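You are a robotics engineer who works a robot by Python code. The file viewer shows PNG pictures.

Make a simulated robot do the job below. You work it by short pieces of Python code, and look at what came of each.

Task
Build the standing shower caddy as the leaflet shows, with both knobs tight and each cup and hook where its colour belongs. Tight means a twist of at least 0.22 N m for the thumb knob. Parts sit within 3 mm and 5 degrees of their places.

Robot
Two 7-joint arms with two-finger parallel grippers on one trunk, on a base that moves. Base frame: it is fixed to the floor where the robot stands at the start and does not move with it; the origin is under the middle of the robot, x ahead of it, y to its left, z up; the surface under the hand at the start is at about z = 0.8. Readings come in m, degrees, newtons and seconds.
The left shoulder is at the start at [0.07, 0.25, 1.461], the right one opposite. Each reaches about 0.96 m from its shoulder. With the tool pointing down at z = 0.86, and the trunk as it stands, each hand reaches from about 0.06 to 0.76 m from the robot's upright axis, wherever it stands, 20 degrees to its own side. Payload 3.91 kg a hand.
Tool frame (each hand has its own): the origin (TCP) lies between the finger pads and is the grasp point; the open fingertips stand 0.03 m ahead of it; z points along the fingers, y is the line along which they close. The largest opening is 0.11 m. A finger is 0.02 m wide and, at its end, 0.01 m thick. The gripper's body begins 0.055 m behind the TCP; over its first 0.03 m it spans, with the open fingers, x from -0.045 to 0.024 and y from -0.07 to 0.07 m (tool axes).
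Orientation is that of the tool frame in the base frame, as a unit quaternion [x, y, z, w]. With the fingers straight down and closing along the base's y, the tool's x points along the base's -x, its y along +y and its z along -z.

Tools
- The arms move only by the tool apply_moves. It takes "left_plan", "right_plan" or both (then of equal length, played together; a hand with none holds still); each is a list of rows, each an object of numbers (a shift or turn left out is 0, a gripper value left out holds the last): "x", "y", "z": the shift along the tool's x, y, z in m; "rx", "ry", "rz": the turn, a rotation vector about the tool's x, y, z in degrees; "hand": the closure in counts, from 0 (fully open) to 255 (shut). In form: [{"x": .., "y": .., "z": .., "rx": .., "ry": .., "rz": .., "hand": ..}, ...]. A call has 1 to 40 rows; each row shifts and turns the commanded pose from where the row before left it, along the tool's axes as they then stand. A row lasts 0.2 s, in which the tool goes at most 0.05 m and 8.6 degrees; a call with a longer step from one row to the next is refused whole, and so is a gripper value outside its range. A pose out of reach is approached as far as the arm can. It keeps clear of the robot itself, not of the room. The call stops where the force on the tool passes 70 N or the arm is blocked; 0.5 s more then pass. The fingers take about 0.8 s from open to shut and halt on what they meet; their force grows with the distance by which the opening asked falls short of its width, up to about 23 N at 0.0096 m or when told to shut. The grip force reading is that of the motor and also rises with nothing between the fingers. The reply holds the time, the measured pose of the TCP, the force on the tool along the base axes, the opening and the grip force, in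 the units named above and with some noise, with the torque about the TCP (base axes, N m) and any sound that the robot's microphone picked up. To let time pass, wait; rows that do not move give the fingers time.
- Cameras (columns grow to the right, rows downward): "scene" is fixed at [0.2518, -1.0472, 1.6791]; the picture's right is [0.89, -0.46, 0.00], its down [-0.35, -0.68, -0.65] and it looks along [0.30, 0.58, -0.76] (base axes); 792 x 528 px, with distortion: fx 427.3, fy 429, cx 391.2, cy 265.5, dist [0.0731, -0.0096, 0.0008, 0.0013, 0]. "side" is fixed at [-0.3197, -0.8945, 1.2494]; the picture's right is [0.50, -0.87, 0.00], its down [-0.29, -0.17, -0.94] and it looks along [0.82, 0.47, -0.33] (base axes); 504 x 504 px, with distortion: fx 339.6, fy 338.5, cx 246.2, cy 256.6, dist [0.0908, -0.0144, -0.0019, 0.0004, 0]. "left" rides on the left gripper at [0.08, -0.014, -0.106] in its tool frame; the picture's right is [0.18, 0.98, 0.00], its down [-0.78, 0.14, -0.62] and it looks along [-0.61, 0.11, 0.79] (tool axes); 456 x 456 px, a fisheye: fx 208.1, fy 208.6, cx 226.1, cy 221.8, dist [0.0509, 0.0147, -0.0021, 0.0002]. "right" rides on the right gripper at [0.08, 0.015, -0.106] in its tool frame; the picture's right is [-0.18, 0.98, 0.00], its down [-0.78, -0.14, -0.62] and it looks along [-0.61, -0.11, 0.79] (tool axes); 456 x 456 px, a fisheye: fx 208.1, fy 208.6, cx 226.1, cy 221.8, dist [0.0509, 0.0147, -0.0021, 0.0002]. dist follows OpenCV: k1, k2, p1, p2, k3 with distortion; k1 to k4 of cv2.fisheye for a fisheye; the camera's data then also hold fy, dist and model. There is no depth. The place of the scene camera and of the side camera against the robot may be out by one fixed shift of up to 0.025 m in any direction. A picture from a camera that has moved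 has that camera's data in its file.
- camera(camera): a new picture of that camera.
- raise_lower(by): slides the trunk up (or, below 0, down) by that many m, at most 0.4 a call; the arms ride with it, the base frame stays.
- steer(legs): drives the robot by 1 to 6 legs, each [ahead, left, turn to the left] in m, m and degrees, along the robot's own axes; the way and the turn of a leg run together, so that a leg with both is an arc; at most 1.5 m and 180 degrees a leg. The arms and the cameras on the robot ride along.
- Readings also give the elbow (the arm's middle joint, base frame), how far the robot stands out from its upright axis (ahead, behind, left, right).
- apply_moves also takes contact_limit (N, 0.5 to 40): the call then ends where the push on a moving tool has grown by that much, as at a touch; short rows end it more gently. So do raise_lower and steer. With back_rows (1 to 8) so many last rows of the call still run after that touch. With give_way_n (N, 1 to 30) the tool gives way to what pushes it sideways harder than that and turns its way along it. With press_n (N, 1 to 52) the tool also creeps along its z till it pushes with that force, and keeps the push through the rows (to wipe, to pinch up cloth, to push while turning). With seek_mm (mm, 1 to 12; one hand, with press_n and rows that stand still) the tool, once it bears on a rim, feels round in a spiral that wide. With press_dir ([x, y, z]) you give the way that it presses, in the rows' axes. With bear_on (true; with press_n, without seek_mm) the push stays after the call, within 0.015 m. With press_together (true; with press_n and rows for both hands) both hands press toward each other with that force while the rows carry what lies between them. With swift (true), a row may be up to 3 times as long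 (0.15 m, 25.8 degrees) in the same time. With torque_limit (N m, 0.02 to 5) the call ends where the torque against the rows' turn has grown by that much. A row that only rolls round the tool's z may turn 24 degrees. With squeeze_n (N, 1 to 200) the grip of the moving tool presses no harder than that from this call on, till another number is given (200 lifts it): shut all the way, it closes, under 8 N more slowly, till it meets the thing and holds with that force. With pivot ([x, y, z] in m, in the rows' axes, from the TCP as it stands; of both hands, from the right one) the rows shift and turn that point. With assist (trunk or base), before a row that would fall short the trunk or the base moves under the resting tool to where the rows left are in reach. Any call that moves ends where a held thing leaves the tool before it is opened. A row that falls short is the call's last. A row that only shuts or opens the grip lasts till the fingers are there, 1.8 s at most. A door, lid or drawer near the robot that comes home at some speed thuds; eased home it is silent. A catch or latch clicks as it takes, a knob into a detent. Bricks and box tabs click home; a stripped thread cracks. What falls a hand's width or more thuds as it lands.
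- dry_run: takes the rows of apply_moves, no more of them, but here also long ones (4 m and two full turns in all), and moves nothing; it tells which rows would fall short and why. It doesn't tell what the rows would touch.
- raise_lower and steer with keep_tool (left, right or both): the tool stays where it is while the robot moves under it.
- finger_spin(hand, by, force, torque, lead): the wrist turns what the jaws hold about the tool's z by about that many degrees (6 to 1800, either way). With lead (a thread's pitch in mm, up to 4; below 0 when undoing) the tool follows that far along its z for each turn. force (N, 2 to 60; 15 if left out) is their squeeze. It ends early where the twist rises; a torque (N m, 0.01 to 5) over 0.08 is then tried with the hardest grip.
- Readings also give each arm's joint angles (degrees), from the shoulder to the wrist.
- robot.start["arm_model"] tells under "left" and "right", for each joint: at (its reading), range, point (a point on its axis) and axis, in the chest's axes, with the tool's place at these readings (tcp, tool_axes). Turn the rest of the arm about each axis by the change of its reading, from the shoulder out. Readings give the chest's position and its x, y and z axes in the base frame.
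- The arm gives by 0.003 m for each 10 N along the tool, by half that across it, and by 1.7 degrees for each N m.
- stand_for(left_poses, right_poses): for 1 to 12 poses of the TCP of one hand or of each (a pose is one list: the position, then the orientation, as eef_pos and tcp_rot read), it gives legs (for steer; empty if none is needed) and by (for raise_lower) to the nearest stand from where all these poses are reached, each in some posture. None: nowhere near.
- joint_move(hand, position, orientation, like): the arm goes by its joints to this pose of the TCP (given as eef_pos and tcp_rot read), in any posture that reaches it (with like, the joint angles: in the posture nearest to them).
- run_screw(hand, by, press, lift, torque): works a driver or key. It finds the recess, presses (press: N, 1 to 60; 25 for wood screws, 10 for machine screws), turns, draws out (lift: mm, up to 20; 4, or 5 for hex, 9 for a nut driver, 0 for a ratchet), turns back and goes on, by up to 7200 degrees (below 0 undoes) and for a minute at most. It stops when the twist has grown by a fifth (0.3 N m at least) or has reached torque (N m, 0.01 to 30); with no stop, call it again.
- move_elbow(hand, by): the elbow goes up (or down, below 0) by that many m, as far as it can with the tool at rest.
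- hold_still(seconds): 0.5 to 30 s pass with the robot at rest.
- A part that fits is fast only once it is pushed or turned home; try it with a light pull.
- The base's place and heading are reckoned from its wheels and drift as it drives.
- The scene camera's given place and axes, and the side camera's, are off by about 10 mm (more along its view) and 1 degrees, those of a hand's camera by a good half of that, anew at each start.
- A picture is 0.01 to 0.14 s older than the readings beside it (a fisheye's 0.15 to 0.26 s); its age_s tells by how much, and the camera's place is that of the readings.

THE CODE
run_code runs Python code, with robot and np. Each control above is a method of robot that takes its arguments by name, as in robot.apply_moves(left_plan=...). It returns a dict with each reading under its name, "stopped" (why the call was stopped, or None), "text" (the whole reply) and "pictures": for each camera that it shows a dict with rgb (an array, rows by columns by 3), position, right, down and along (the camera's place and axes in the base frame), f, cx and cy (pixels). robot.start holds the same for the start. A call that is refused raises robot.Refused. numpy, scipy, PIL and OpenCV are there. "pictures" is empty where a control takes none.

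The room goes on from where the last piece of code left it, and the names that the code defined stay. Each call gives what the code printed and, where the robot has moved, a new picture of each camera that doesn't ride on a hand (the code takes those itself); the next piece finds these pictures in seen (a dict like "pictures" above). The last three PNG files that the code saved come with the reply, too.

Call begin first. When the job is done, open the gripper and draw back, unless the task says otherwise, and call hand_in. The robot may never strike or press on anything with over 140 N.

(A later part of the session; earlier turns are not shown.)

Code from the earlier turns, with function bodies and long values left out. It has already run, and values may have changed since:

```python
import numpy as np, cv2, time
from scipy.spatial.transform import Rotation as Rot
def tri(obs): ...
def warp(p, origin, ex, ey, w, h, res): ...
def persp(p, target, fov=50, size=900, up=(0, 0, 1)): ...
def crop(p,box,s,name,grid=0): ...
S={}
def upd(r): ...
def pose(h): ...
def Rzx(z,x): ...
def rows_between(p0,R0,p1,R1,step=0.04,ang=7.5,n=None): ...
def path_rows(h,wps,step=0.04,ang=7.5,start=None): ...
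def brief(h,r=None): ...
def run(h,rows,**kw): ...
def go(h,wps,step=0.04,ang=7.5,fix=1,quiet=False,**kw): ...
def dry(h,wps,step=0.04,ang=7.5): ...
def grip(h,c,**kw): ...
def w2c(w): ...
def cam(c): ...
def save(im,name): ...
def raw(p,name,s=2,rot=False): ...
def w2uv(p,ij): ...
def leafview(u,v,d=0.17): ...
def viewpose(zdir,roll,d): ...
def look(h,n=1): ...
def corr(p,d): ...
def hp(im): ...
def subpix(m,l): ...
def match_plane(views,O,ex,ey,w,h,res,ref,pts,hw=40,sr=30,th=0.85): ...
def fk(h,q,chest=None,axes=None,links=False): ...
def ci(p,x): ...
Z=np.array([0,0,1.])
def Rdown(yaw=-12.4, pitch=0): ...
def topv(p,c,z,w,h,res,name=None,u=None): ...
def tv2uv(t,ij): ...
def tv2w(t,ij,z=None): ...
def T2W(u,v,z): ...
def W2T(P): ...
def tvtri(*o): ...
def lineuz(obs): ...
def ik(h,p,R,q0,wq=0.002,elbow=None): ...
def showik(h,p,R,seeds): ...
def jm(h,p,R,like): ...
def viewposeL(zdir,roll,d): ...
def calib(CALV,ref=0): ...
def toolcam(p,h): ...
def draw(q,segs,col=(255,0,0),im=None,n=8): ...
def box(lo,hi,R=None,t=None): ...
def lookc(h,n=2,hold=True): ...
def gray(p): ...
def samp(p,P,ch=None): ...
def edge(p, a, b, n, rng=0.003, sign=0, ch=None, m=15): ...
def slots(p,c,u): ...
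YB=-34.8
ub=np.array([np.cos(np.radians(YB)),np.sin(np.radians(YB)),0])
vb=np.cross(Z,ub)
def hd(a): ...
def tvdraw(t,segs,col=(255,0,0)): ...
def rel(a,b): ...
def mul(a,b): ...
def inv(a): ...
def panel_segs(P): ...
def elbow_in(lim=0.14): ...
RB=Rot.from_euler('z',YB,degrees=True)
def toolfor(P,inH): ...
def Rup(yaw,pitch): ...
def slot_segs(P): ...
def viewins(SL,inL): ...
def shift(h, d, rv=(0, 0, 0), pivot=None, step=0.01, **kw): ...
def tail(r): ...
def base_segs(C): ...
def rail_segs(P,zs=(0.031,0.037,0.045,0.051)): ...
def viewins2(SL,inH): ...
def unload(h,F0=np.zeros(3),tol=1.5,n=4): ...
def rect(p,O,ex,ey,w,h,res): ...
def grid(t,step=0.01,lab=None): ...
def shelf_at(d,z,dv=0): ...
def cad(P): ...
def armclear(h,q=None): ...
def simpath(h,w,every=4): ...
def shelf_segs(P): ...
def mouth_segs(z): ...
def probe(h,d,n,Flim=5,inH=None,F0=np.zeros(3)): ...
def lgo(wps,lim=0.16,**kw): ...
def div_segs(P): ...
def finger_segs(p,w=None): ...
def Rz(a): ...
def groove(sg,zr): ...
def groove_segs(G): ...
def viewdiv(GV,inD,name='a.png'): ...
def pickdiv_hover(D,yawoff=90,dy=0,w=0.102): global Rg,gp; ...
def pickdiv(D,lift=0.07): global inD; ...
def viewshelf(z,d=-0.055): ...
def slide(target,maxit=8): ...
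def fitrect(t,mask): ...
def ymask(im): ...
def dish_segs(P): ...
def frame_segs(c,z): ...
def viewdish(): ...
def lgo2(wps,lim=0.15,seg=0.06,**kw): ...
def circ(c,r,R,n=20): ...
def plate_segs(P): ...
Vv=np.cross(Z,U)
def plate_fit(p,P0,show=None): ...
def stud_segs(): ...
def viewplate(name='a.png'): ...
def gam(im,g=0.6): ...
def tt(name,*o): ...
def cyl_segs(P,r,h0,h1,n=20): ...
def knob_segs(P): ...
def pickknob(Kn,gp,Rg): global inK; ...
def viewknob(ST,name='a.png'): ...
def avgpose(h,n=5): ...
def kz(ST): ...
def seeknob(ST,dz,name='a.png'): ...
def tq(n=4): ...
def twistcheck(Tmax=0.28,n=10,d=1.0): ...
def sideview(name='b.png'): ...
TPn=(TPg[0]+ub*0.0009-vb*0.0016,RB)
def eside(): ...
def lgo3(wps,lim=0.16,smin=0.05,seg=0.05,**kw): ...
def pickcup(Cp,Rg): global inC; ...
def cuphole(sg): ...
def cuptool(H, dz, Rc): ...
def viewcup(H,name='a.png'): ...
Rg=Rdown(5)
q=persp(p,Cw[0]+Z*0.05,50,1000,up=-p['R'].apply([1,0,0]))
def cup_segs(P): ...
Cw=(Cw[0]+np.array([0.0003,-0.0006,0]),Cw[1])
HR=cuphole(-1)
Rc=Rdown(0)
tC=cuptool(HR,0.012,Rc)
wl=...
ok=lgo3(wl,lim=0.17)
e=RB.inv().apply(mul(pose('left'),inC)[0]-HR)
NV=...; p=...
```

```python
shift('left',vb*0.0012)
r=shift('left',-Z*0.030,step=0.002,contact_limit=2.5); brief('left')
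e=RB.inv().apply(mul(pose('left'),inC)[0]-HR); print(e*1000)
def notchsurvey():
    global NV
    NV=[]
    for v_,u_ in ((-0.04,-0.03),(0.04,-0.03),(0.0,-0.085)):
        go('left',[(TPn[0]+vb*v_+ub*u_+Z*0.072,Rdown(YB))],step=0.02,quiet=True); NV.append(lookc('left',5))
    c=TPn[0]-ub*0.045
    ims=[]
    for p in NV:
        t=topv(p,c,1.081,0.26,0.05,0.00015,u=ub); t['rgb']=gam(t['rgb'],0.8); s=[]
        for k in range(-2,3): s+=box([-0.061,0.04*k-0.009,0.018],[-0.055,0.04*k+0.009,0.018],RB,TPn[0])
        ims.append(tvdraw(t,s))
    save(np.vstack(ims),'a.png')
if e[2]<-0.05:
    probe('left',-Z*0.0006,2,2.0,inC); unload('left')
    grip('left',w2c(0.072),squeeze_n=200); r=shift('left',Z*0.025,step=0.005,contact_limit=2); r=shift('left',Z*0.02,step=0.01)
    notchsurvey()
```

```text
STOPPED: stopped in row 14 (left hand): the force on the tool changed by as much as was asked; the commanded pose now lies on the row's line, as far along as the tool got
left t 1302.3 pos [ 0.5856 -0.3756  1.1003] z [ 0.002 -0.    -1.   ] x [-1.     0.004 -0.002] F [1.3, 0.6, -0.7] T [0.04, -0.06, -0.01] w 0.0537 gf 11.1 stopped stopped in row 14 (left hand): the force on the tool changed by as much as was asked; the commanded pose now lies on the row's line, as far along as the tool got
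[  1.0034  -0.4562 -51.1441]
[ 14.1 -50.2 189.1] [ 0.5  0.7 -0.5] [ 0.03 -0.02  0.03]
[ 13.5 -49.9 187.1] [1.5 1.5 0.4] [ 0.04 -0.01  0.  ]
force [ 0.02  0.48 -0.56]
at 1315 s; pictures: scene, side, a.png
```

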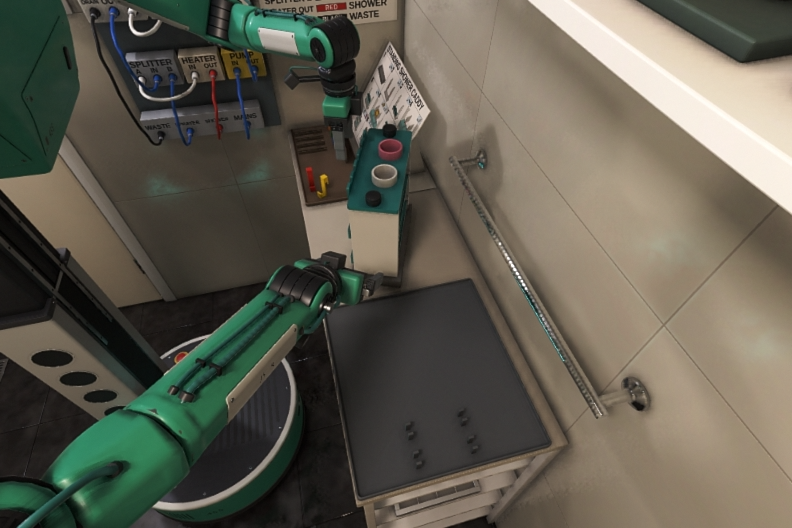

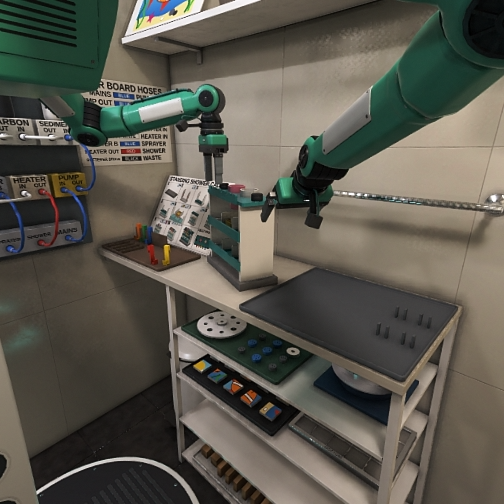

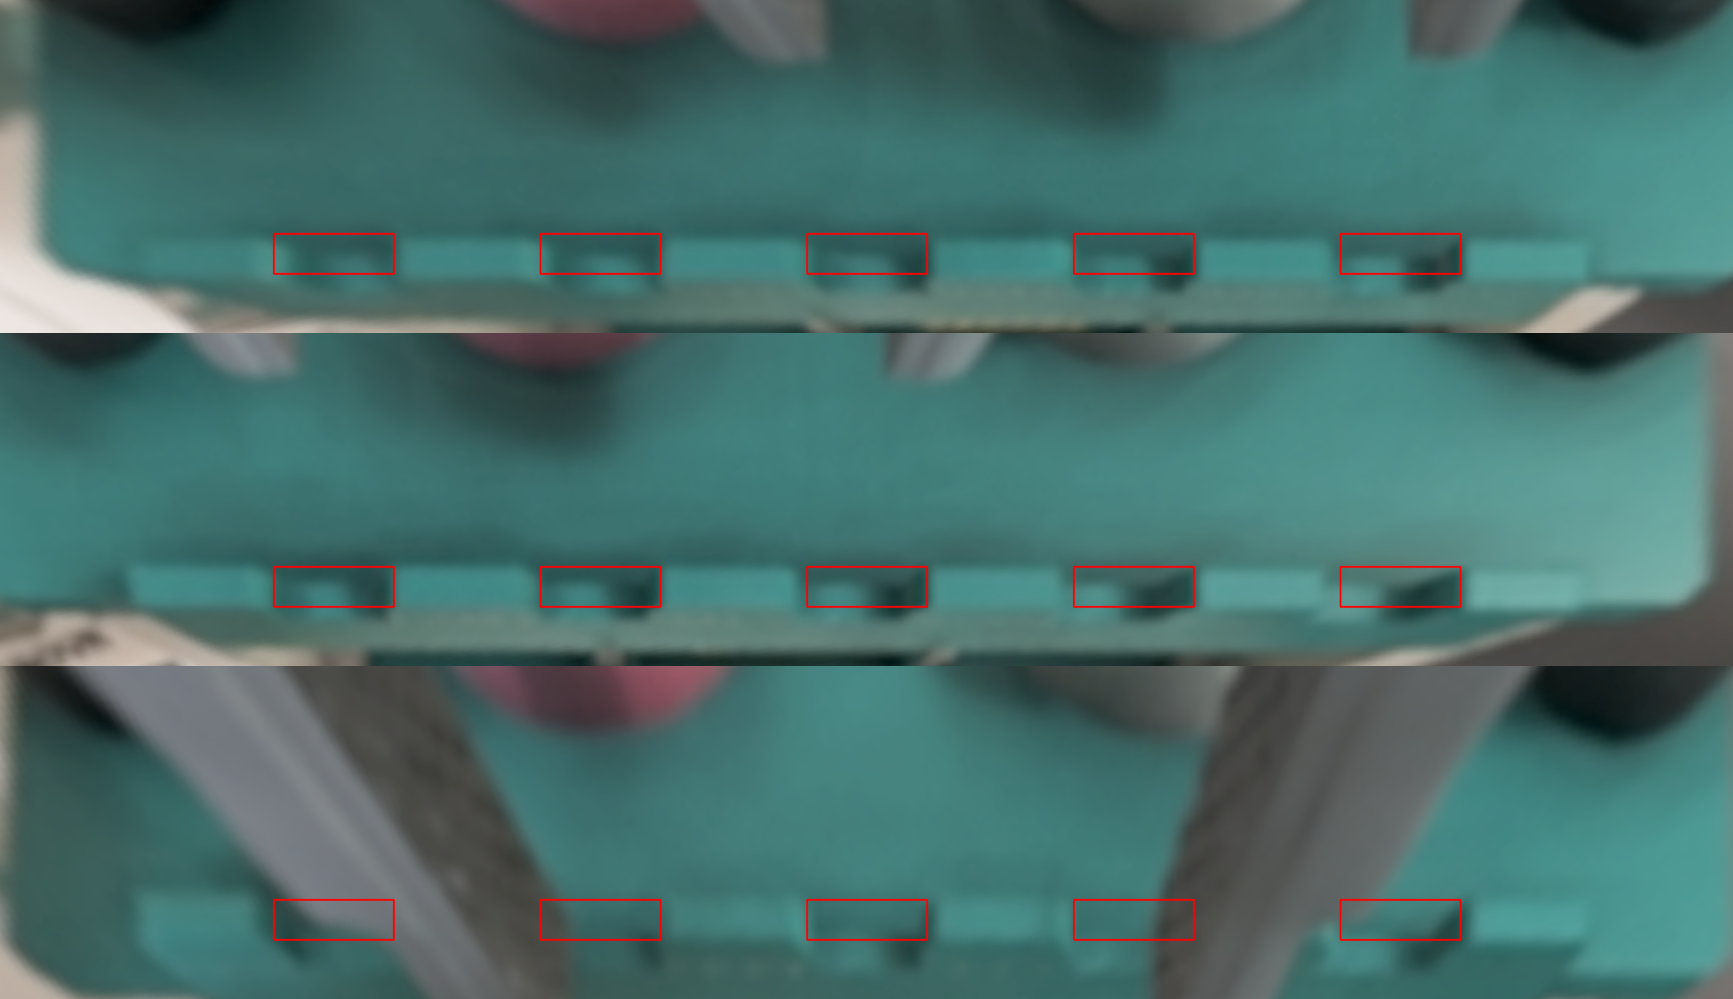

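```python
HW=0.008
def hook_segs(P):
    # origin: centre of the head at the slot's top; x toward the hook's back
    prof=[(0.0073,0.0175),(0.0073,-0.0095),(0.0043,-0.0095),(0.0043,0),(-0.003,0),(-0.003,-0.0475),(-0.025,-0.0475),(-0.025,-0.031),(-0.021,-0.031),(-0.021,-0.0435),(-0.0073,-0.0435),(-0.0073,0.0175)]
    s=[]
    for y in (-HW,HW):
        Q=[P[0]+P[1].apply([x,y,z]) for x,z in prof]; s+=list(zip(Q,Q[1:]+Q[:1]))
    for x,z in (prof[0],prof[-1],prof[7]): s.append((P[0]+P[1].apply([x,-HW,z]),P[0]+P[1].apply([x,HW,z])))
    return s
Hk=(T2W(0.5027,0.0934,0.8535),Rz(77.6)); Rg=Rdown(-12.4)
def hookgp(Hk,Rg): return Hk[0]+Z*0.004-Rg.apply([0,0,0.03])
def viewhook(Hk,name='a.png',fov=36):
    p=lookc('left',5); q=persp(p,Hk[0]-Z*0.008,fov,900,up=-p['R'].apply([1,0,0])); im=gam(q['rgb'],0.75)
    save(np.hstack([draw(q,hook_segs(Hk),(0,255,255),im=im.copy()),im]),name); return p,q
gp=hookgp(Hk,Rg)
wl=[(T2W(0.66,-0.06,1.15),Rdown(-20,5)),(T2W(0.68,0.06,1.14),Rdown(-10,10)),(T2W(0.66,0.09,1.02),Rdown(-10,6)),(T2W(0.56,0.09,0.96),Rg),(gp+Z*0.035,Rg)]
ok=lgo3(wl,lim=0.16)
grip('left',w2c(0.028))
p,q=viewhook(Hk)
```

```text
in [0.37 0.16 1.27] 0.24 -> [0.36 0.15 1.25] 0.22
in [0.36 0.16 1.25] 0.22 -> [0.35 0.14 1.23] 0.2
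in [0.34 0.18 1.25] 0.2 -> [0.34 0.16 1.22] 0.18
in [0.32 0.18 1.23] 0.19 -> [0.32 0.15 1.21] 0.16
in [0.31 0.17 1.21] 0.16 -> [0.31 0.14 1.2 ] 0.14
in [0.22 0.16 1.16] 0.16 -> [0.21 0.12 1.14] 0.12
L [0.5031 0.0929 0.9218] [2.1, 24.1, -6.9, 91.9, 24.2, -91.2, 6.9] [0.133 0.132 1.125] 0.144
at 1335 s; pictures: scene, side, a.png
```

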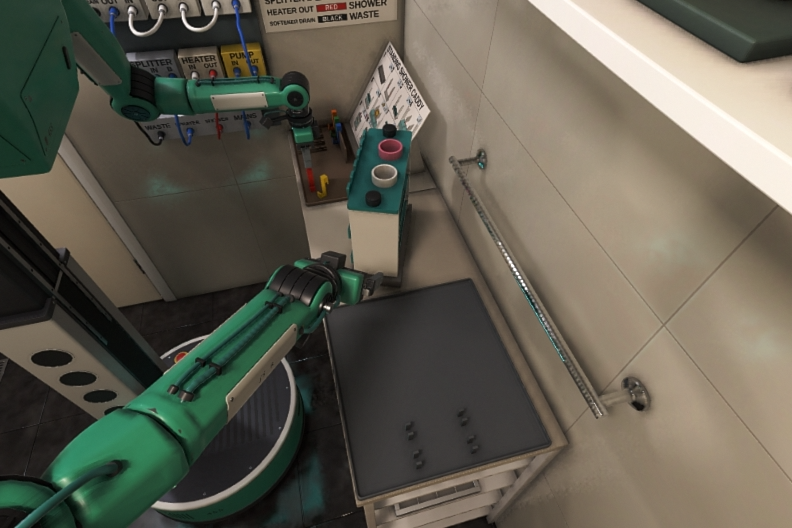

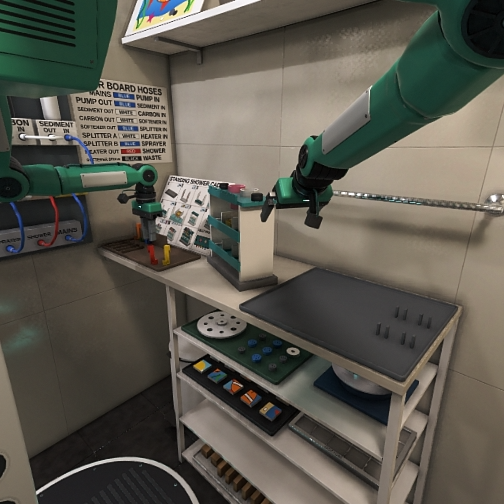

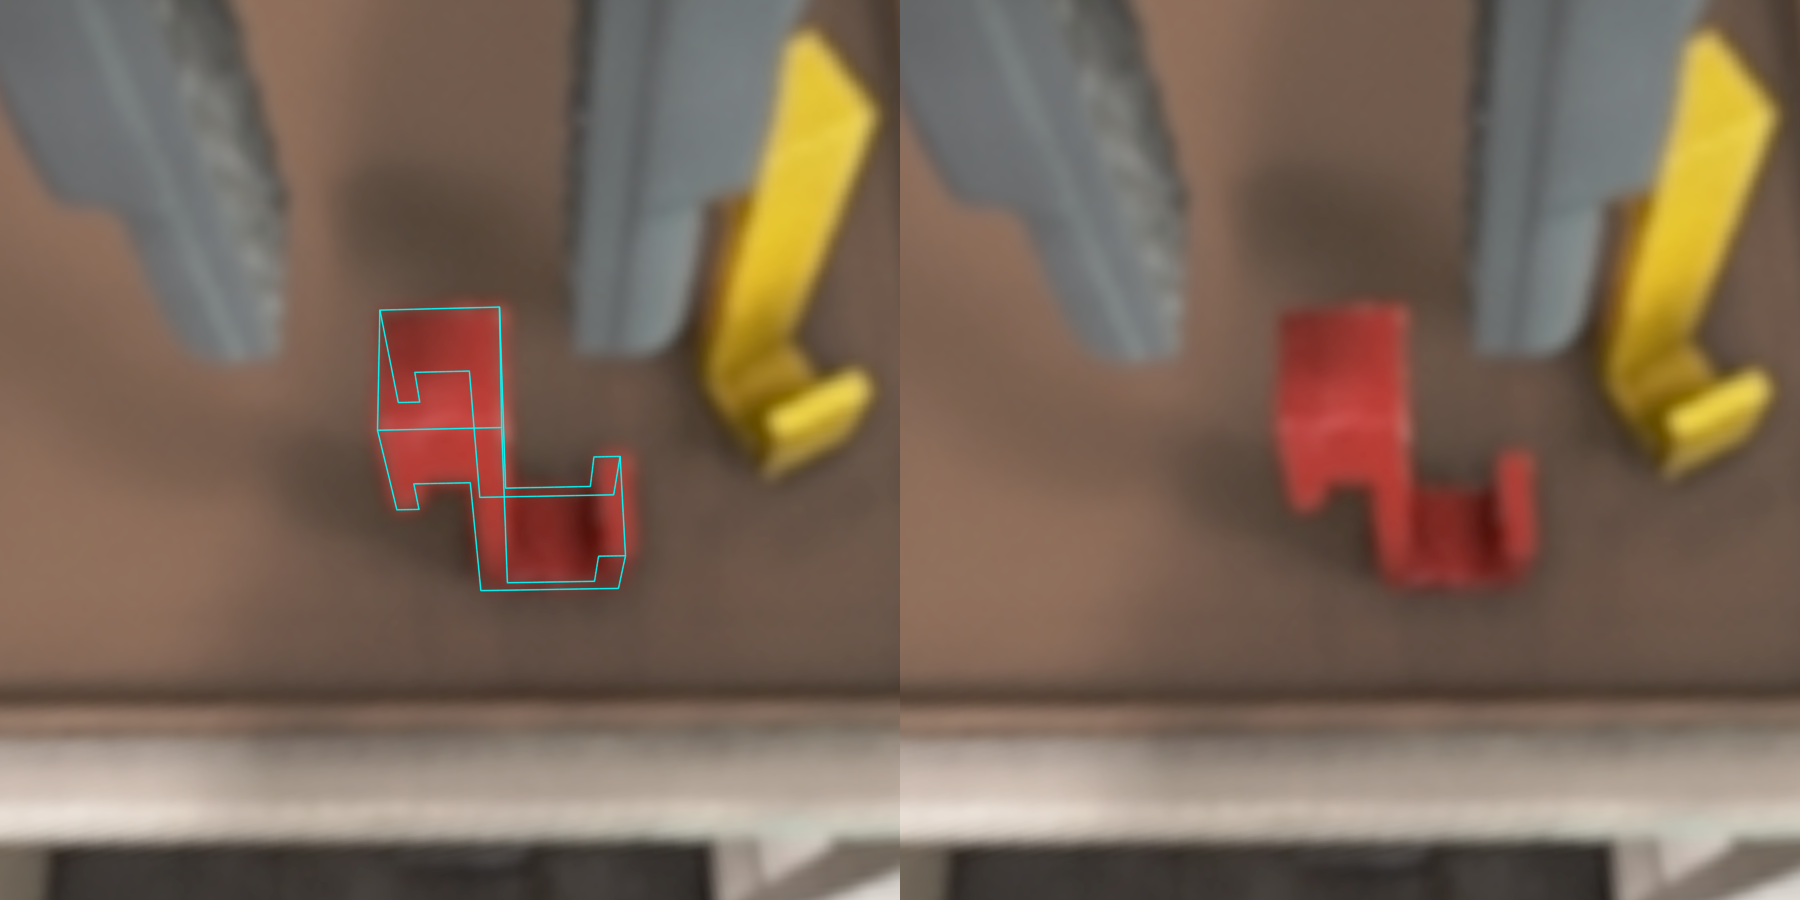

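```python
def hook_segs(P):
    prof=[(0.0075,0.0175),(0.0075,-0.0095),(0.0035,-0.0095),(0.0035,0),(-0.0035,0),(-0.0035,-0.0475),(-0.0255,-0.0475),(-0.0255,-0.031),(-0.0215,-0.031),(-0.0215,-0.0435),(-0.0075,-0.0435),(-0.0075,0.0175)]
    s=[]
    for y in (-HW,HW):
        Q=[P[0]+P[1].apply([x,y,z]) for x,z in prof]; s+=list(zip(Q,Q[1:]+Q[:1]))
    for x,z in (prof[0],prof[-1],prof[7]): s.append((P[0]+P[1].apply([x,-HW,z]),P[0]+P[1].apply([x,HW,z])))
    return s
def viewheld(name='a.png'):
    p=lookc('left',5); P=mul((p['tp'],p['R']),inH); q=persp(p,P[0]-Z*0.008,24,900,up=-p['R'].apply([1,0,0])); im=gam(q['rgb'],0.75)
    save(np.hstack([draw(q,hook_segs(P),(0,255,255),im=im.copy()),im]),name); return p,q
def pickhook(Hk,Rg,lift=0.085):
    global inH
    gp=hookgp(Hk,Rg)
    go('left',[(gp+Z*0.02,Rg)],step=0.006,fix=2)
    r=go('left',[(gp,Rg)],step=0.004,contact_limit=1.5)
    if r['stopped']: return False
    grip('left',255,squeeze_n=15); brief('left')
    G=lookc('left',3); inH=rel((G['tp'],G['R']),Hk); print(inH[0],np.degrees(inH[1].as_rotvec()))
    # the jaws centre and square the head
    x=inH[1].apply([1,0,0]); dR=Rot.from_rotvec(np.cross(x,[0,np.sign(x[1]),0])); inH=(inH[0]*[1,0,1],dR*inH[1])
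    r=shift('left',Z*0.02,step=0.004,contact_limit=4)
    if r['stopped']: return False
    r=shift('left',Z*(lift-0.02),step=0.015); brief('left'); viewheld(); return True
Hk=(Hk[0]-Vv*0.0004,Hk[1])
print(pickhook(Hk,Rg))
```

```text
left t 1335.7 pos [ 0.5103 -0.0177  0.9071] z [ 0.  0. -1.] x [-0.975  0.221  0.   ] F [0.2, 0.8, -0.3] T [-0.03, 0.02, -0.03] w 0.0284 gf 0.1 stopped None
left t 1337.7 pos [ 0.5118 -0.0171  0.886 ] z [ 0.004 -0.002 -1.   ] x [-0.976  0.219 -0.004] F [0.0, -0.7, -0.7] T [0.03, 0.0, 0.04] w 0.0284 gf 0.0 stopped None
left t 1338.8 pos [ 0.5118 -0.0166  0.8865] z [ 0.002 -0.    -1.   ] x [-0.976  0.219 -0.002] F [0.2, 0.5, -0.8] T [0.0, 0.0, -0.01] w 0.0145 gf 12.7 stopped None
[ 0.0001 -0.0006  0.0332] [-127.4074 -127.0145    0.2501]
left t 1342.4 pos [ 0.5112 -0.0175  0.9706] z [-0.    -0.002 -1.   ] x [-0.977  0.215 -0.   ] F [-0.1, -0.4, -0.3] T [-0.01, 0.02, -0.01] w 0.0145 gf 12.7 stopped None
True
at 1343 s; pictures: scene, side, a.png
```

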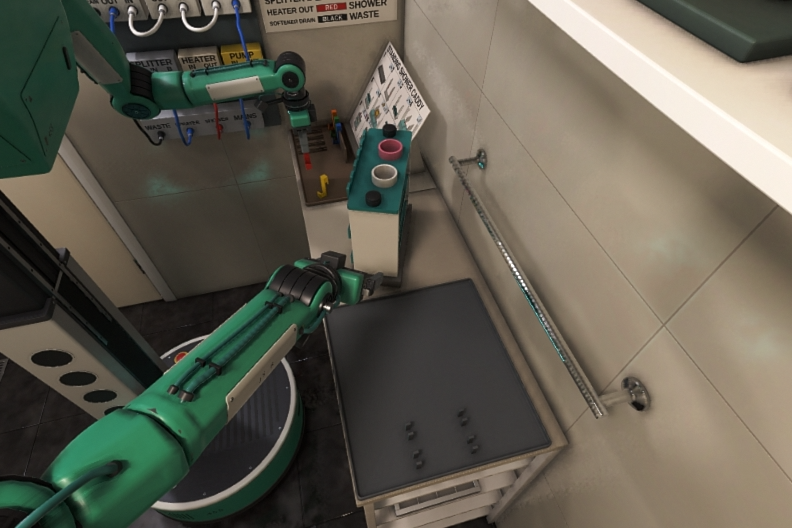

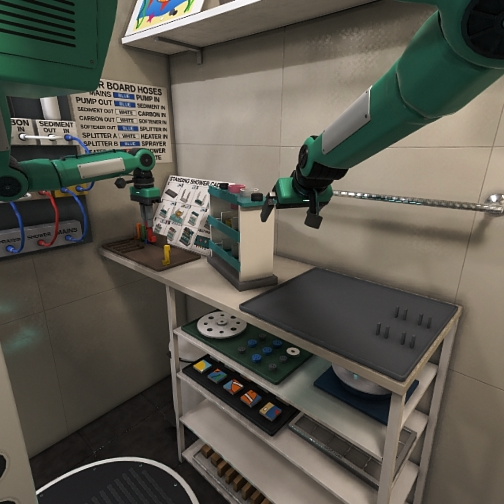

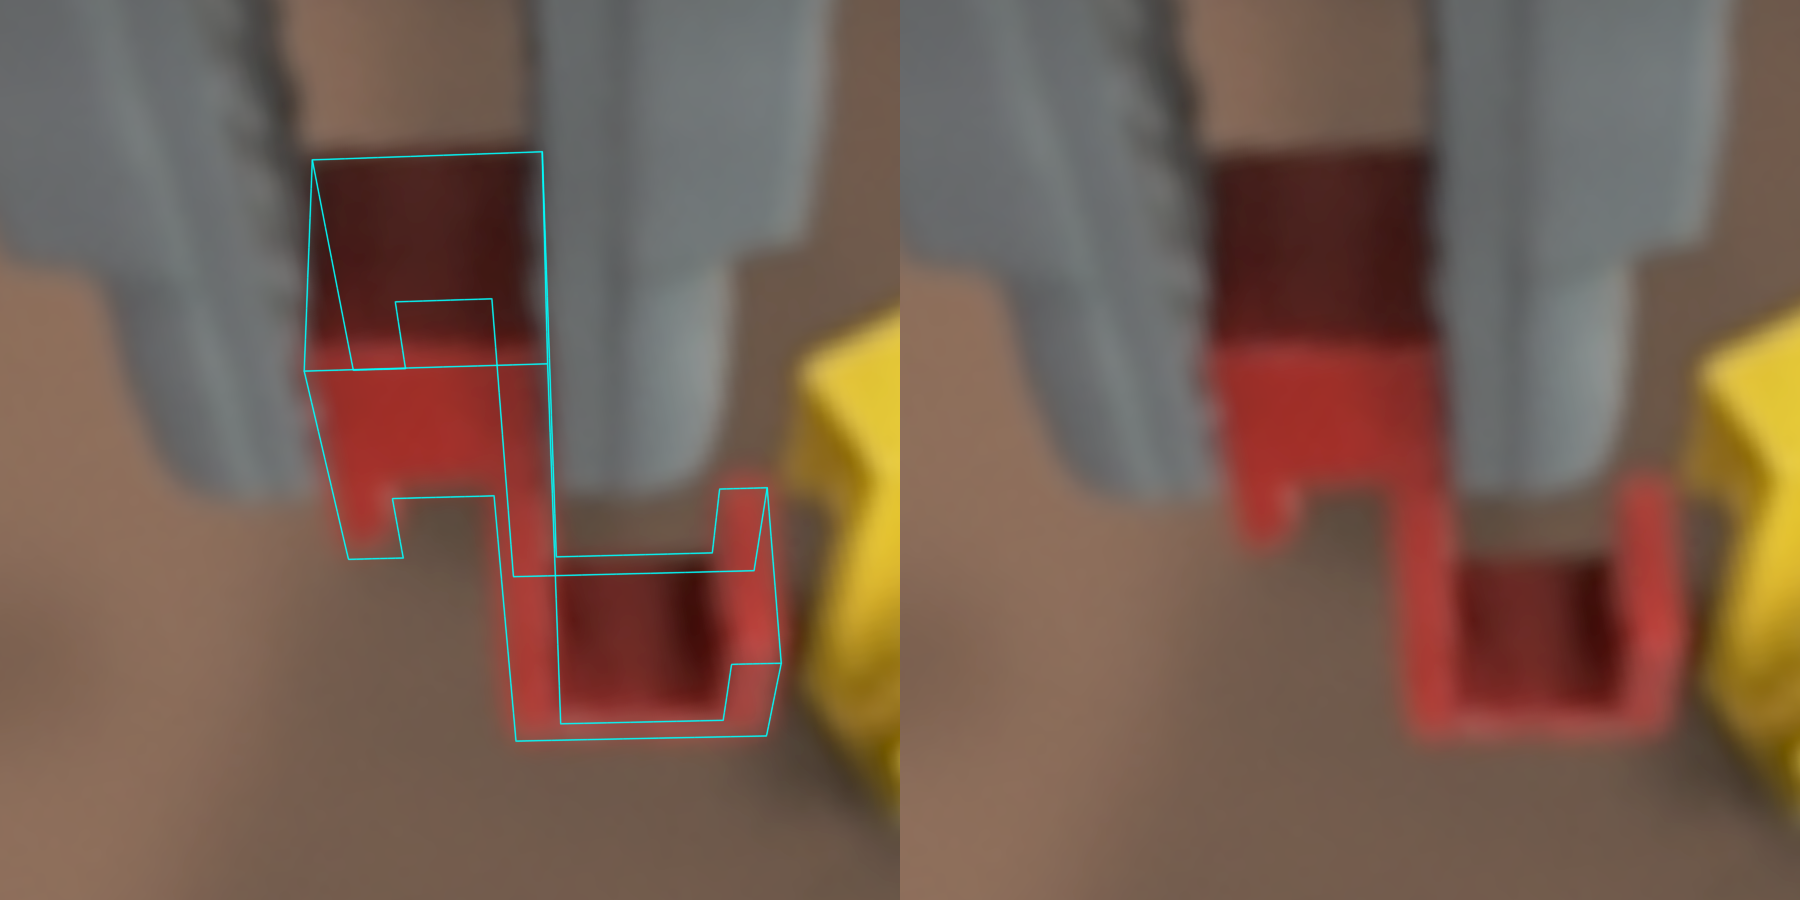

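```python
inH=(inH[0]+np.array([-0.0003,0,-0.0007]),inH[1])
def notch(k): return (TPn[0]-ub*0.058+vb*(0.04*k+0.0004)+Z*0.010,RB)
def rail_segs():
    s=[]
    for k in range(-3,3):
        y0=0.04*k+0.0004+0.009; s+=box([-0.061,y0,0.010],[-0.055,y0+0.022,0.018],RB,TPn[0])
    return s
def hooktool(k,du=0,dz=0): N=notch(k); return toolfor((N[0]+ub*du+Z*dz,RB),inH)
def viewhang(k,name='a.png'):
    N=notch(k); p=lookc('left',5); P=mul((p['tp'],p['R']),inH); rr=rel(N,P); print('hook',(rr[0]*1000).round(1),np.degrees(rr[1].as_rotvec()).round(1))
    q=persp(p,N[0]+Z*0.012,24,800,up=-p['R'].apply([1,0,0])); im=gam(q['rgb'],0.75)
    a=np.vstack([draw(q,rail_segs(),(255,255,0),draw(q,hook_segs(P),(0,255,255),im=im.copy())),im])
    pr=lookc('right',5); q=persp(pr,N[0]+Z*0.008,np.degrees(0.085/np.linalg.norm(N[0]-pr['position'])),800,up=Z); im=gam(q['rgb'],0.7)
    b=np.vstack([draw(q,rail_segs(),(255,255,0),draw(q,hook_segs(P),(0,255,255),im=im.copy())),im])
    save(np.hstack([a,b]),name); return rr
k=2; t1=hooktool(k,-0.02,0.075); print(W2T(t1[0]),t1[1].apply([1,0,0]))
wl=[(T2W(0.64,0.09,1.02),Rdown(-12,5)),(T2W(0.68,0.06,1.18),Rdown(-15,12)),(T2W(0.64,-0.07,1.185),Rdown(-45,5)),t1,hooktool(k,-0.02,0.024)]
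dry('left',wl)
ok=lgo3(wl,lim=0.17)
if ok:
    go('left',[hooktool(k,0,0.022)],step=0.004,contact_limit=2)
rr=viewhang(k)
```

```text
[ 0.6189 -0.0866  1.1805] [ 0.5707  0.8211 -0.0032]
every row is in reach
in [0.36 0.17 1.25] 0.21 -> [0.35 0.15 1.23] 0.19
in [0.36 0.17 1.26] 0.22 -> [0.36 0.15 1.24] 0.2
in [0.36 0.18 1.28] 0.23 -> [0.36 0.17 1.26] 0.22
in [0.37 0.19 1.29] 0.24 -> [0.36 0.17 1.26] 0.22
in [0.37 0.19 1.3 ] 0.24 -> [0.37 0.17 1.27] 0.23
in [0.37 0.19 1.29] 0.24 -> [0.37 0.17 1.27] 0.23
in [0.36 0.18 1.27] 0.23 -> [0.36 0.16 1.25] 0.22
in [0.36 0.17 1.25] 0.23 -> [0.35 0.16 1.23] 0.21
L [ 0.6188 -0.0865  1.1295] [41.3, 29.7, -45.3, 96.6, 49.5, -105.4, -68.3] [0.348 0.156 1.235] 0.21
left t 1365.7 pos [ 0.6038 -0.2284  1.1277] z [-0.002 -0.001 -1.   ] x [ 0.573  0.819 -0.002] F [-0.1, -0.3, 0.3] T [0.01, 0.04, 0.02] w 0.0145 gf 12.3 stopped None
hook [ 0.9  1.5 21.7] [ 0.2  0.1 -0.2]
at 1367 s; pictures: scene, side, a.png
```

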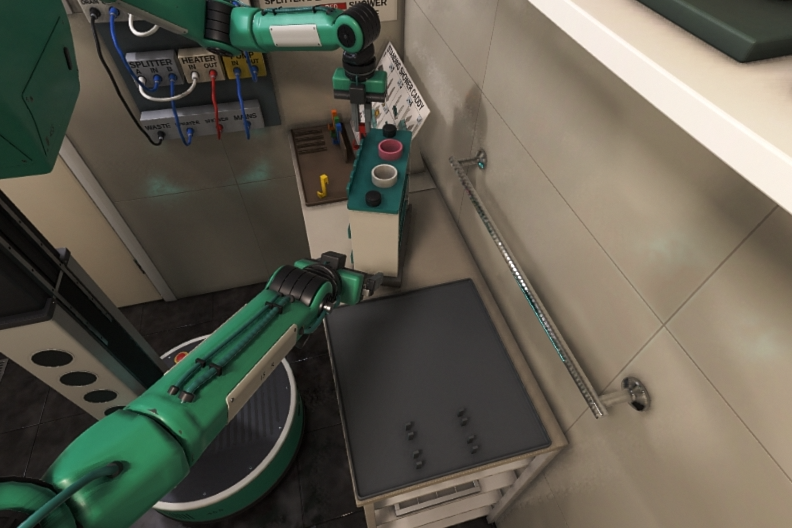

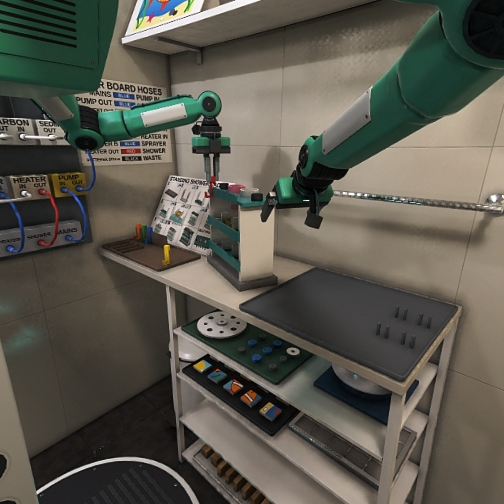

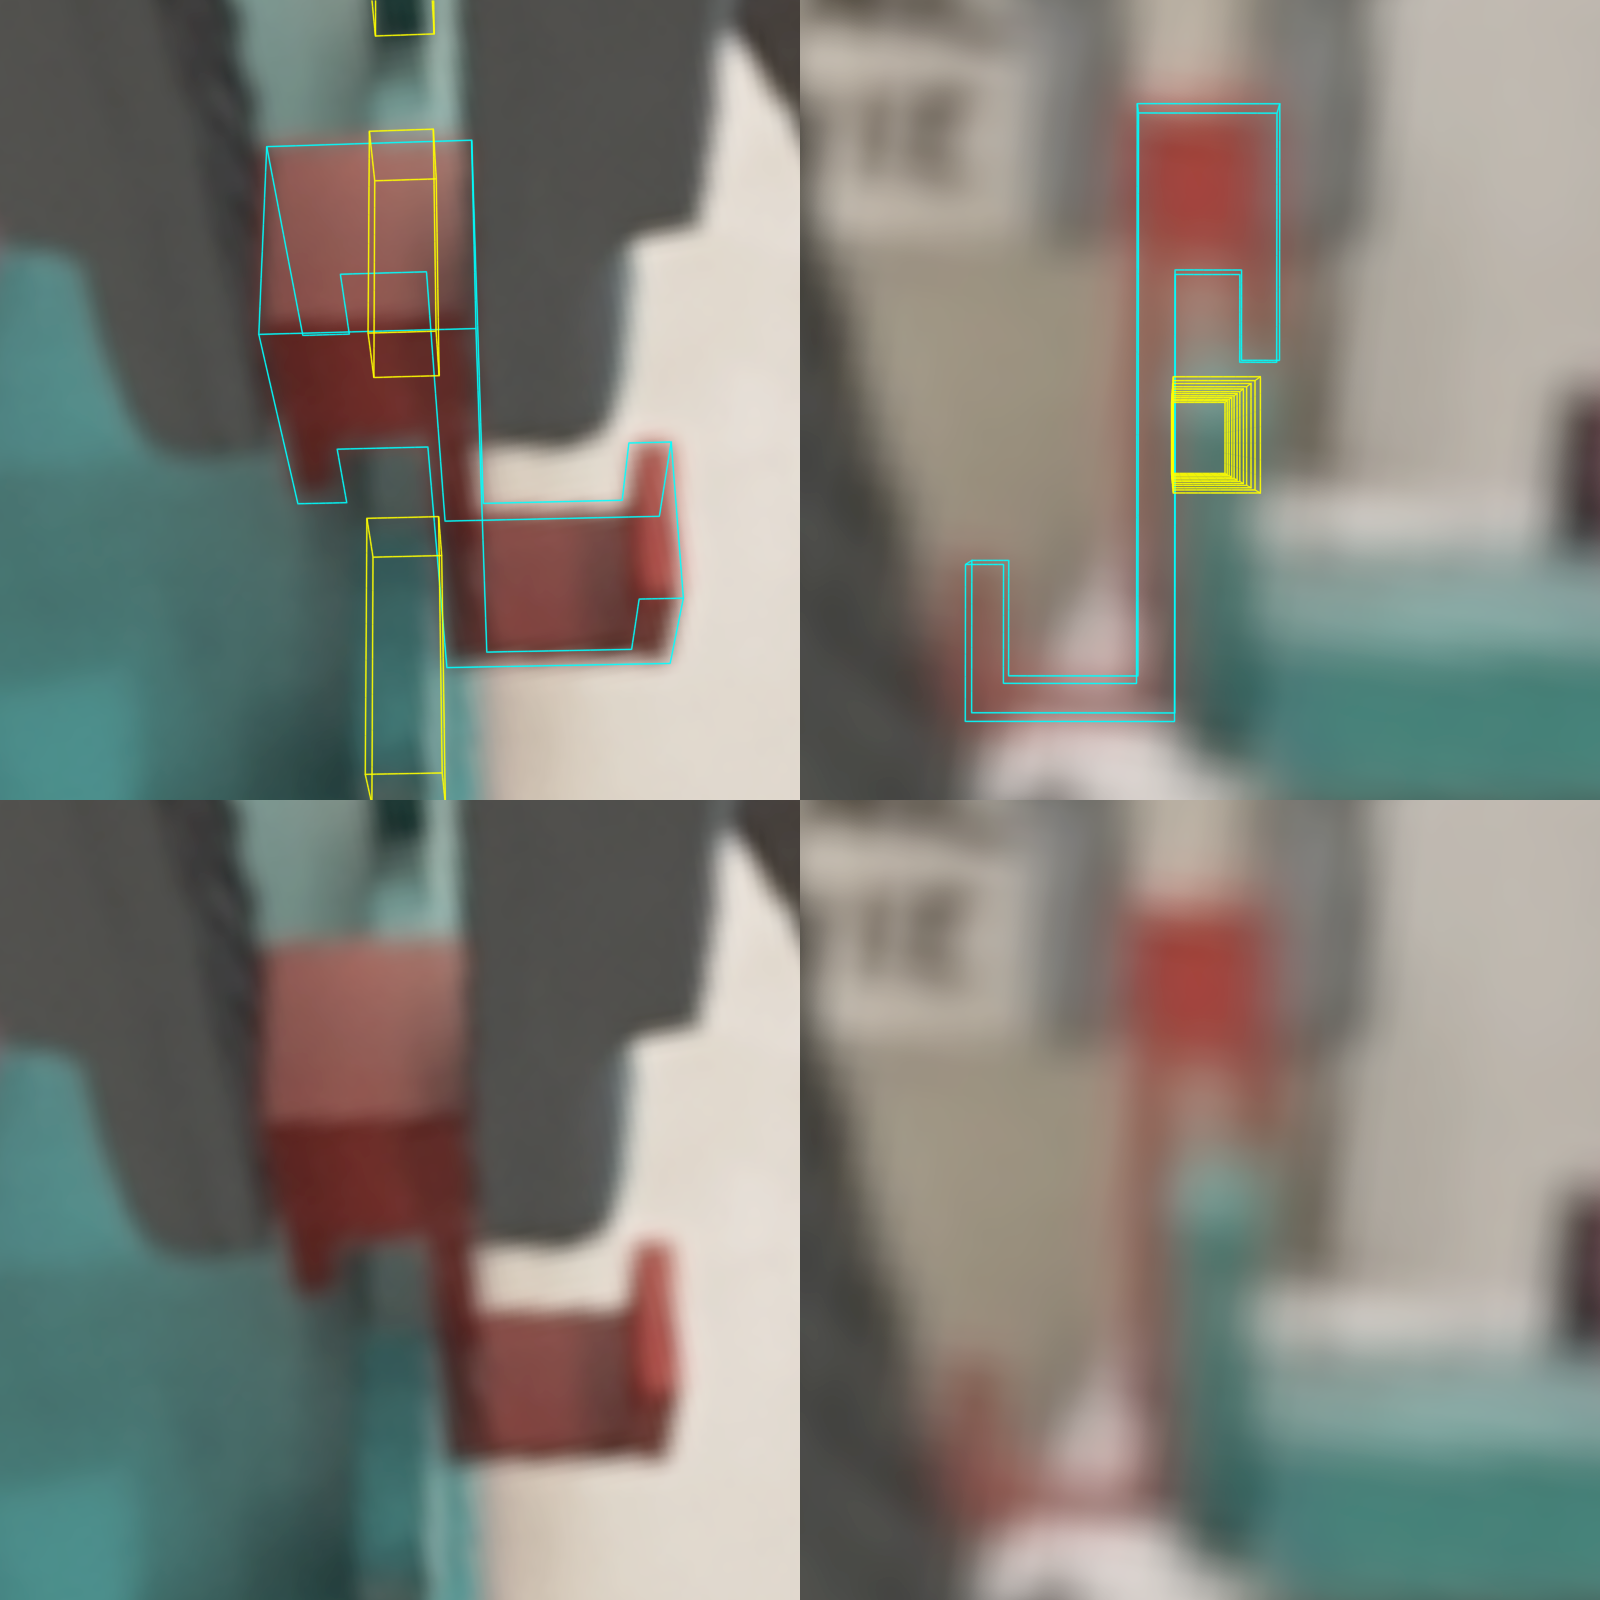

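```python
shift('left',-vb*0.001)
r=shift('left',-Z*0.026,step=0.0015,contact_limit=2); brief('left')
print(RB.inv().apply(upd(robot.hold_still(seconds=0.5))['left_mean force']))
rr=viewhang(k)
```

```text
STOPPED: stopped in row 17 (left hand): the force on the tool changed by as much as was asked; the commanded pose now lies on the row's line, as far along as the tool got
left t 1371.0 pos [ 0.6028 -0.2279  1.1063] z [-0.002  0.004 -1.   ] x [0.573 0.819 0.002] F [-1.6, 0.4, -0.1] T [0.05, 0.03, -0.01] w 0.0145 gf 12.5 stopped stopped in row 17 (left hand): the force on the tool changed by as much as was asked; the commanded pose now lies on the row's line, as far along as the tool got
[-1.0253  0.3713  0.11  ]
hook [0.4 0.9 0.5] [ 0.2  0.1 -0.1]
at 1373 s; pictures: scene, side, a.png
```

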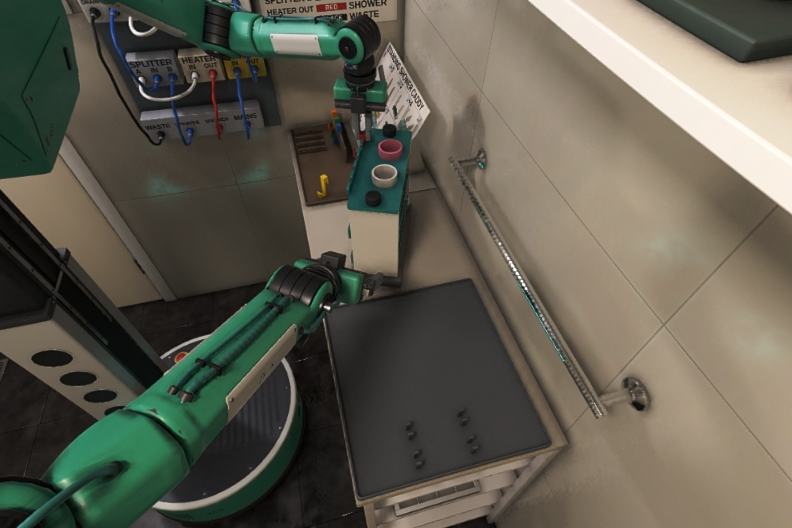

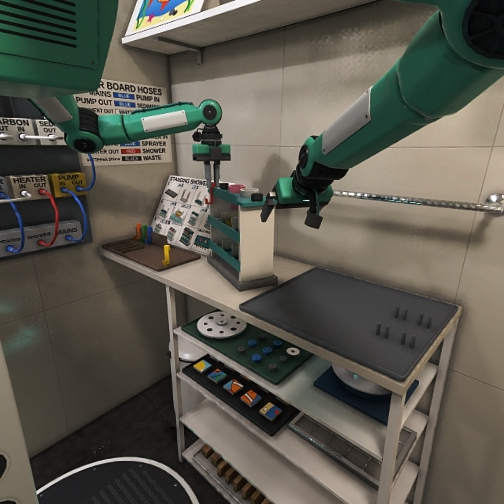

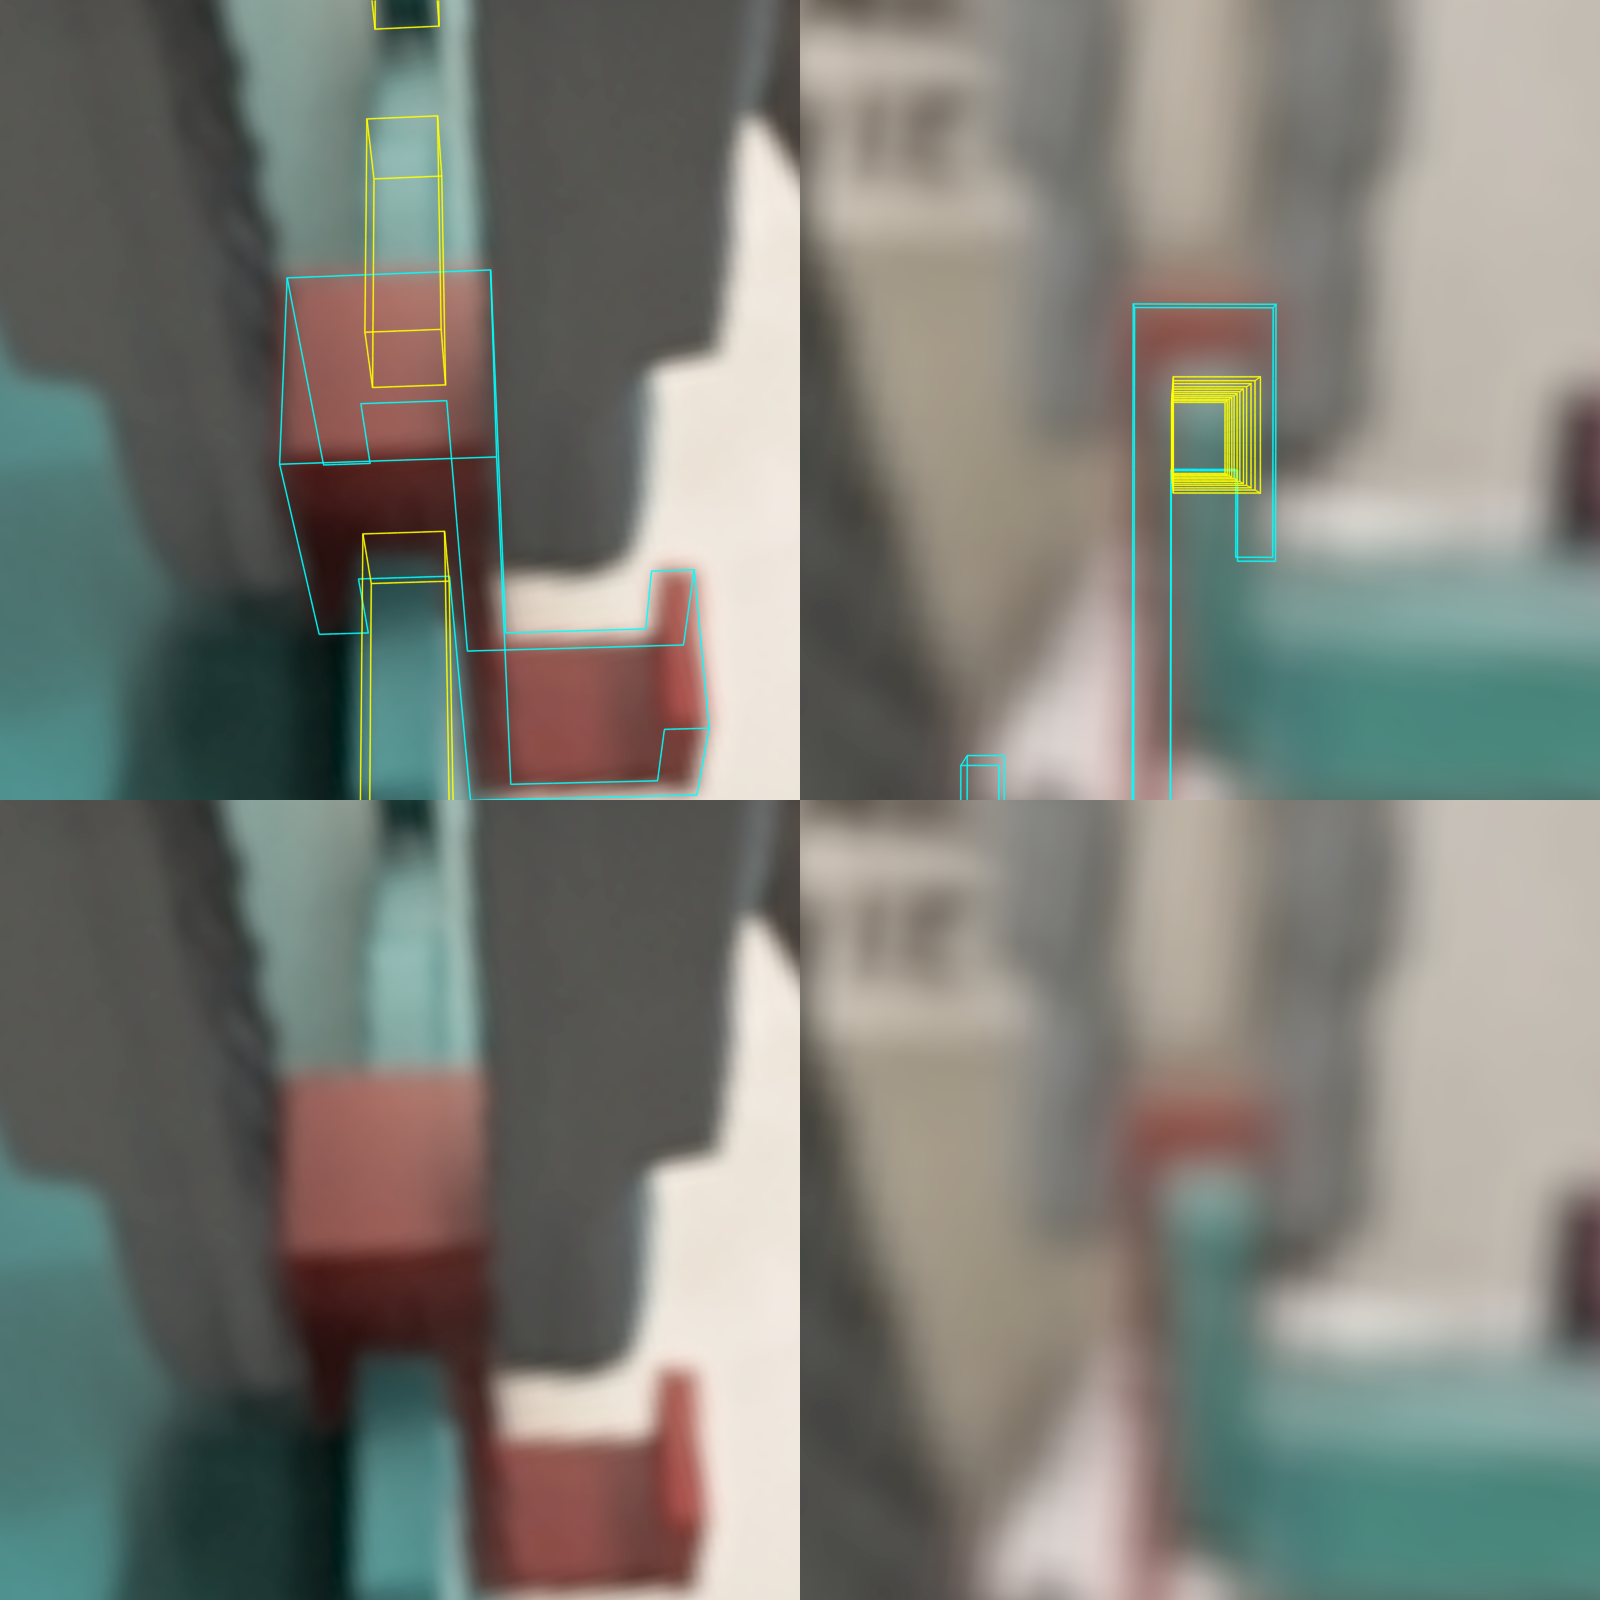

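```python
def releasehook(k,name='a.png'):
    probe('left',-Z*0.0007,3,3.0,inH); unload('left',tol=1.0)
    grip('left',w2c(0.024),squeeze_n=200); r=shift('left',Z*0.02,step=0.004,contact_limit=2); r=shift('left',Z*0.015,step=0.01)
    N=notch(k); p=lookc('left',5); q=persp(p,N[0]-Z*0.005,28,800,up=-p['R'].apply([1,0,0])); im=gam(q['rgb'],0.75); a=draw(q,hook_segs(N),(0,255,255),im=im.copy())
    pr=lookc('right',5); q=persp(pr,N[0]-Z*0.012,np.degrees(0.10/np.linalg.norm(N[0]-pr['position'])),800,up=Z); b=draw(q,hook_segs(N),(0,255,255),im=gam(q['rgb'],0.7))
    save(np.hstack([a,b]),name)
releasehook(k)
```

```text
[-57.6  80.  250.7] [-0.3  0.1  2. ] [-0.07  0.03 -0.01]
[-57.5  80.2 250.7] [-0.5 -0.6  4.5] [-0.06  0.04  0.01]
force [-0.01  0.25  0.63]
at 1381 s; pictures: scene, side, a.png
```

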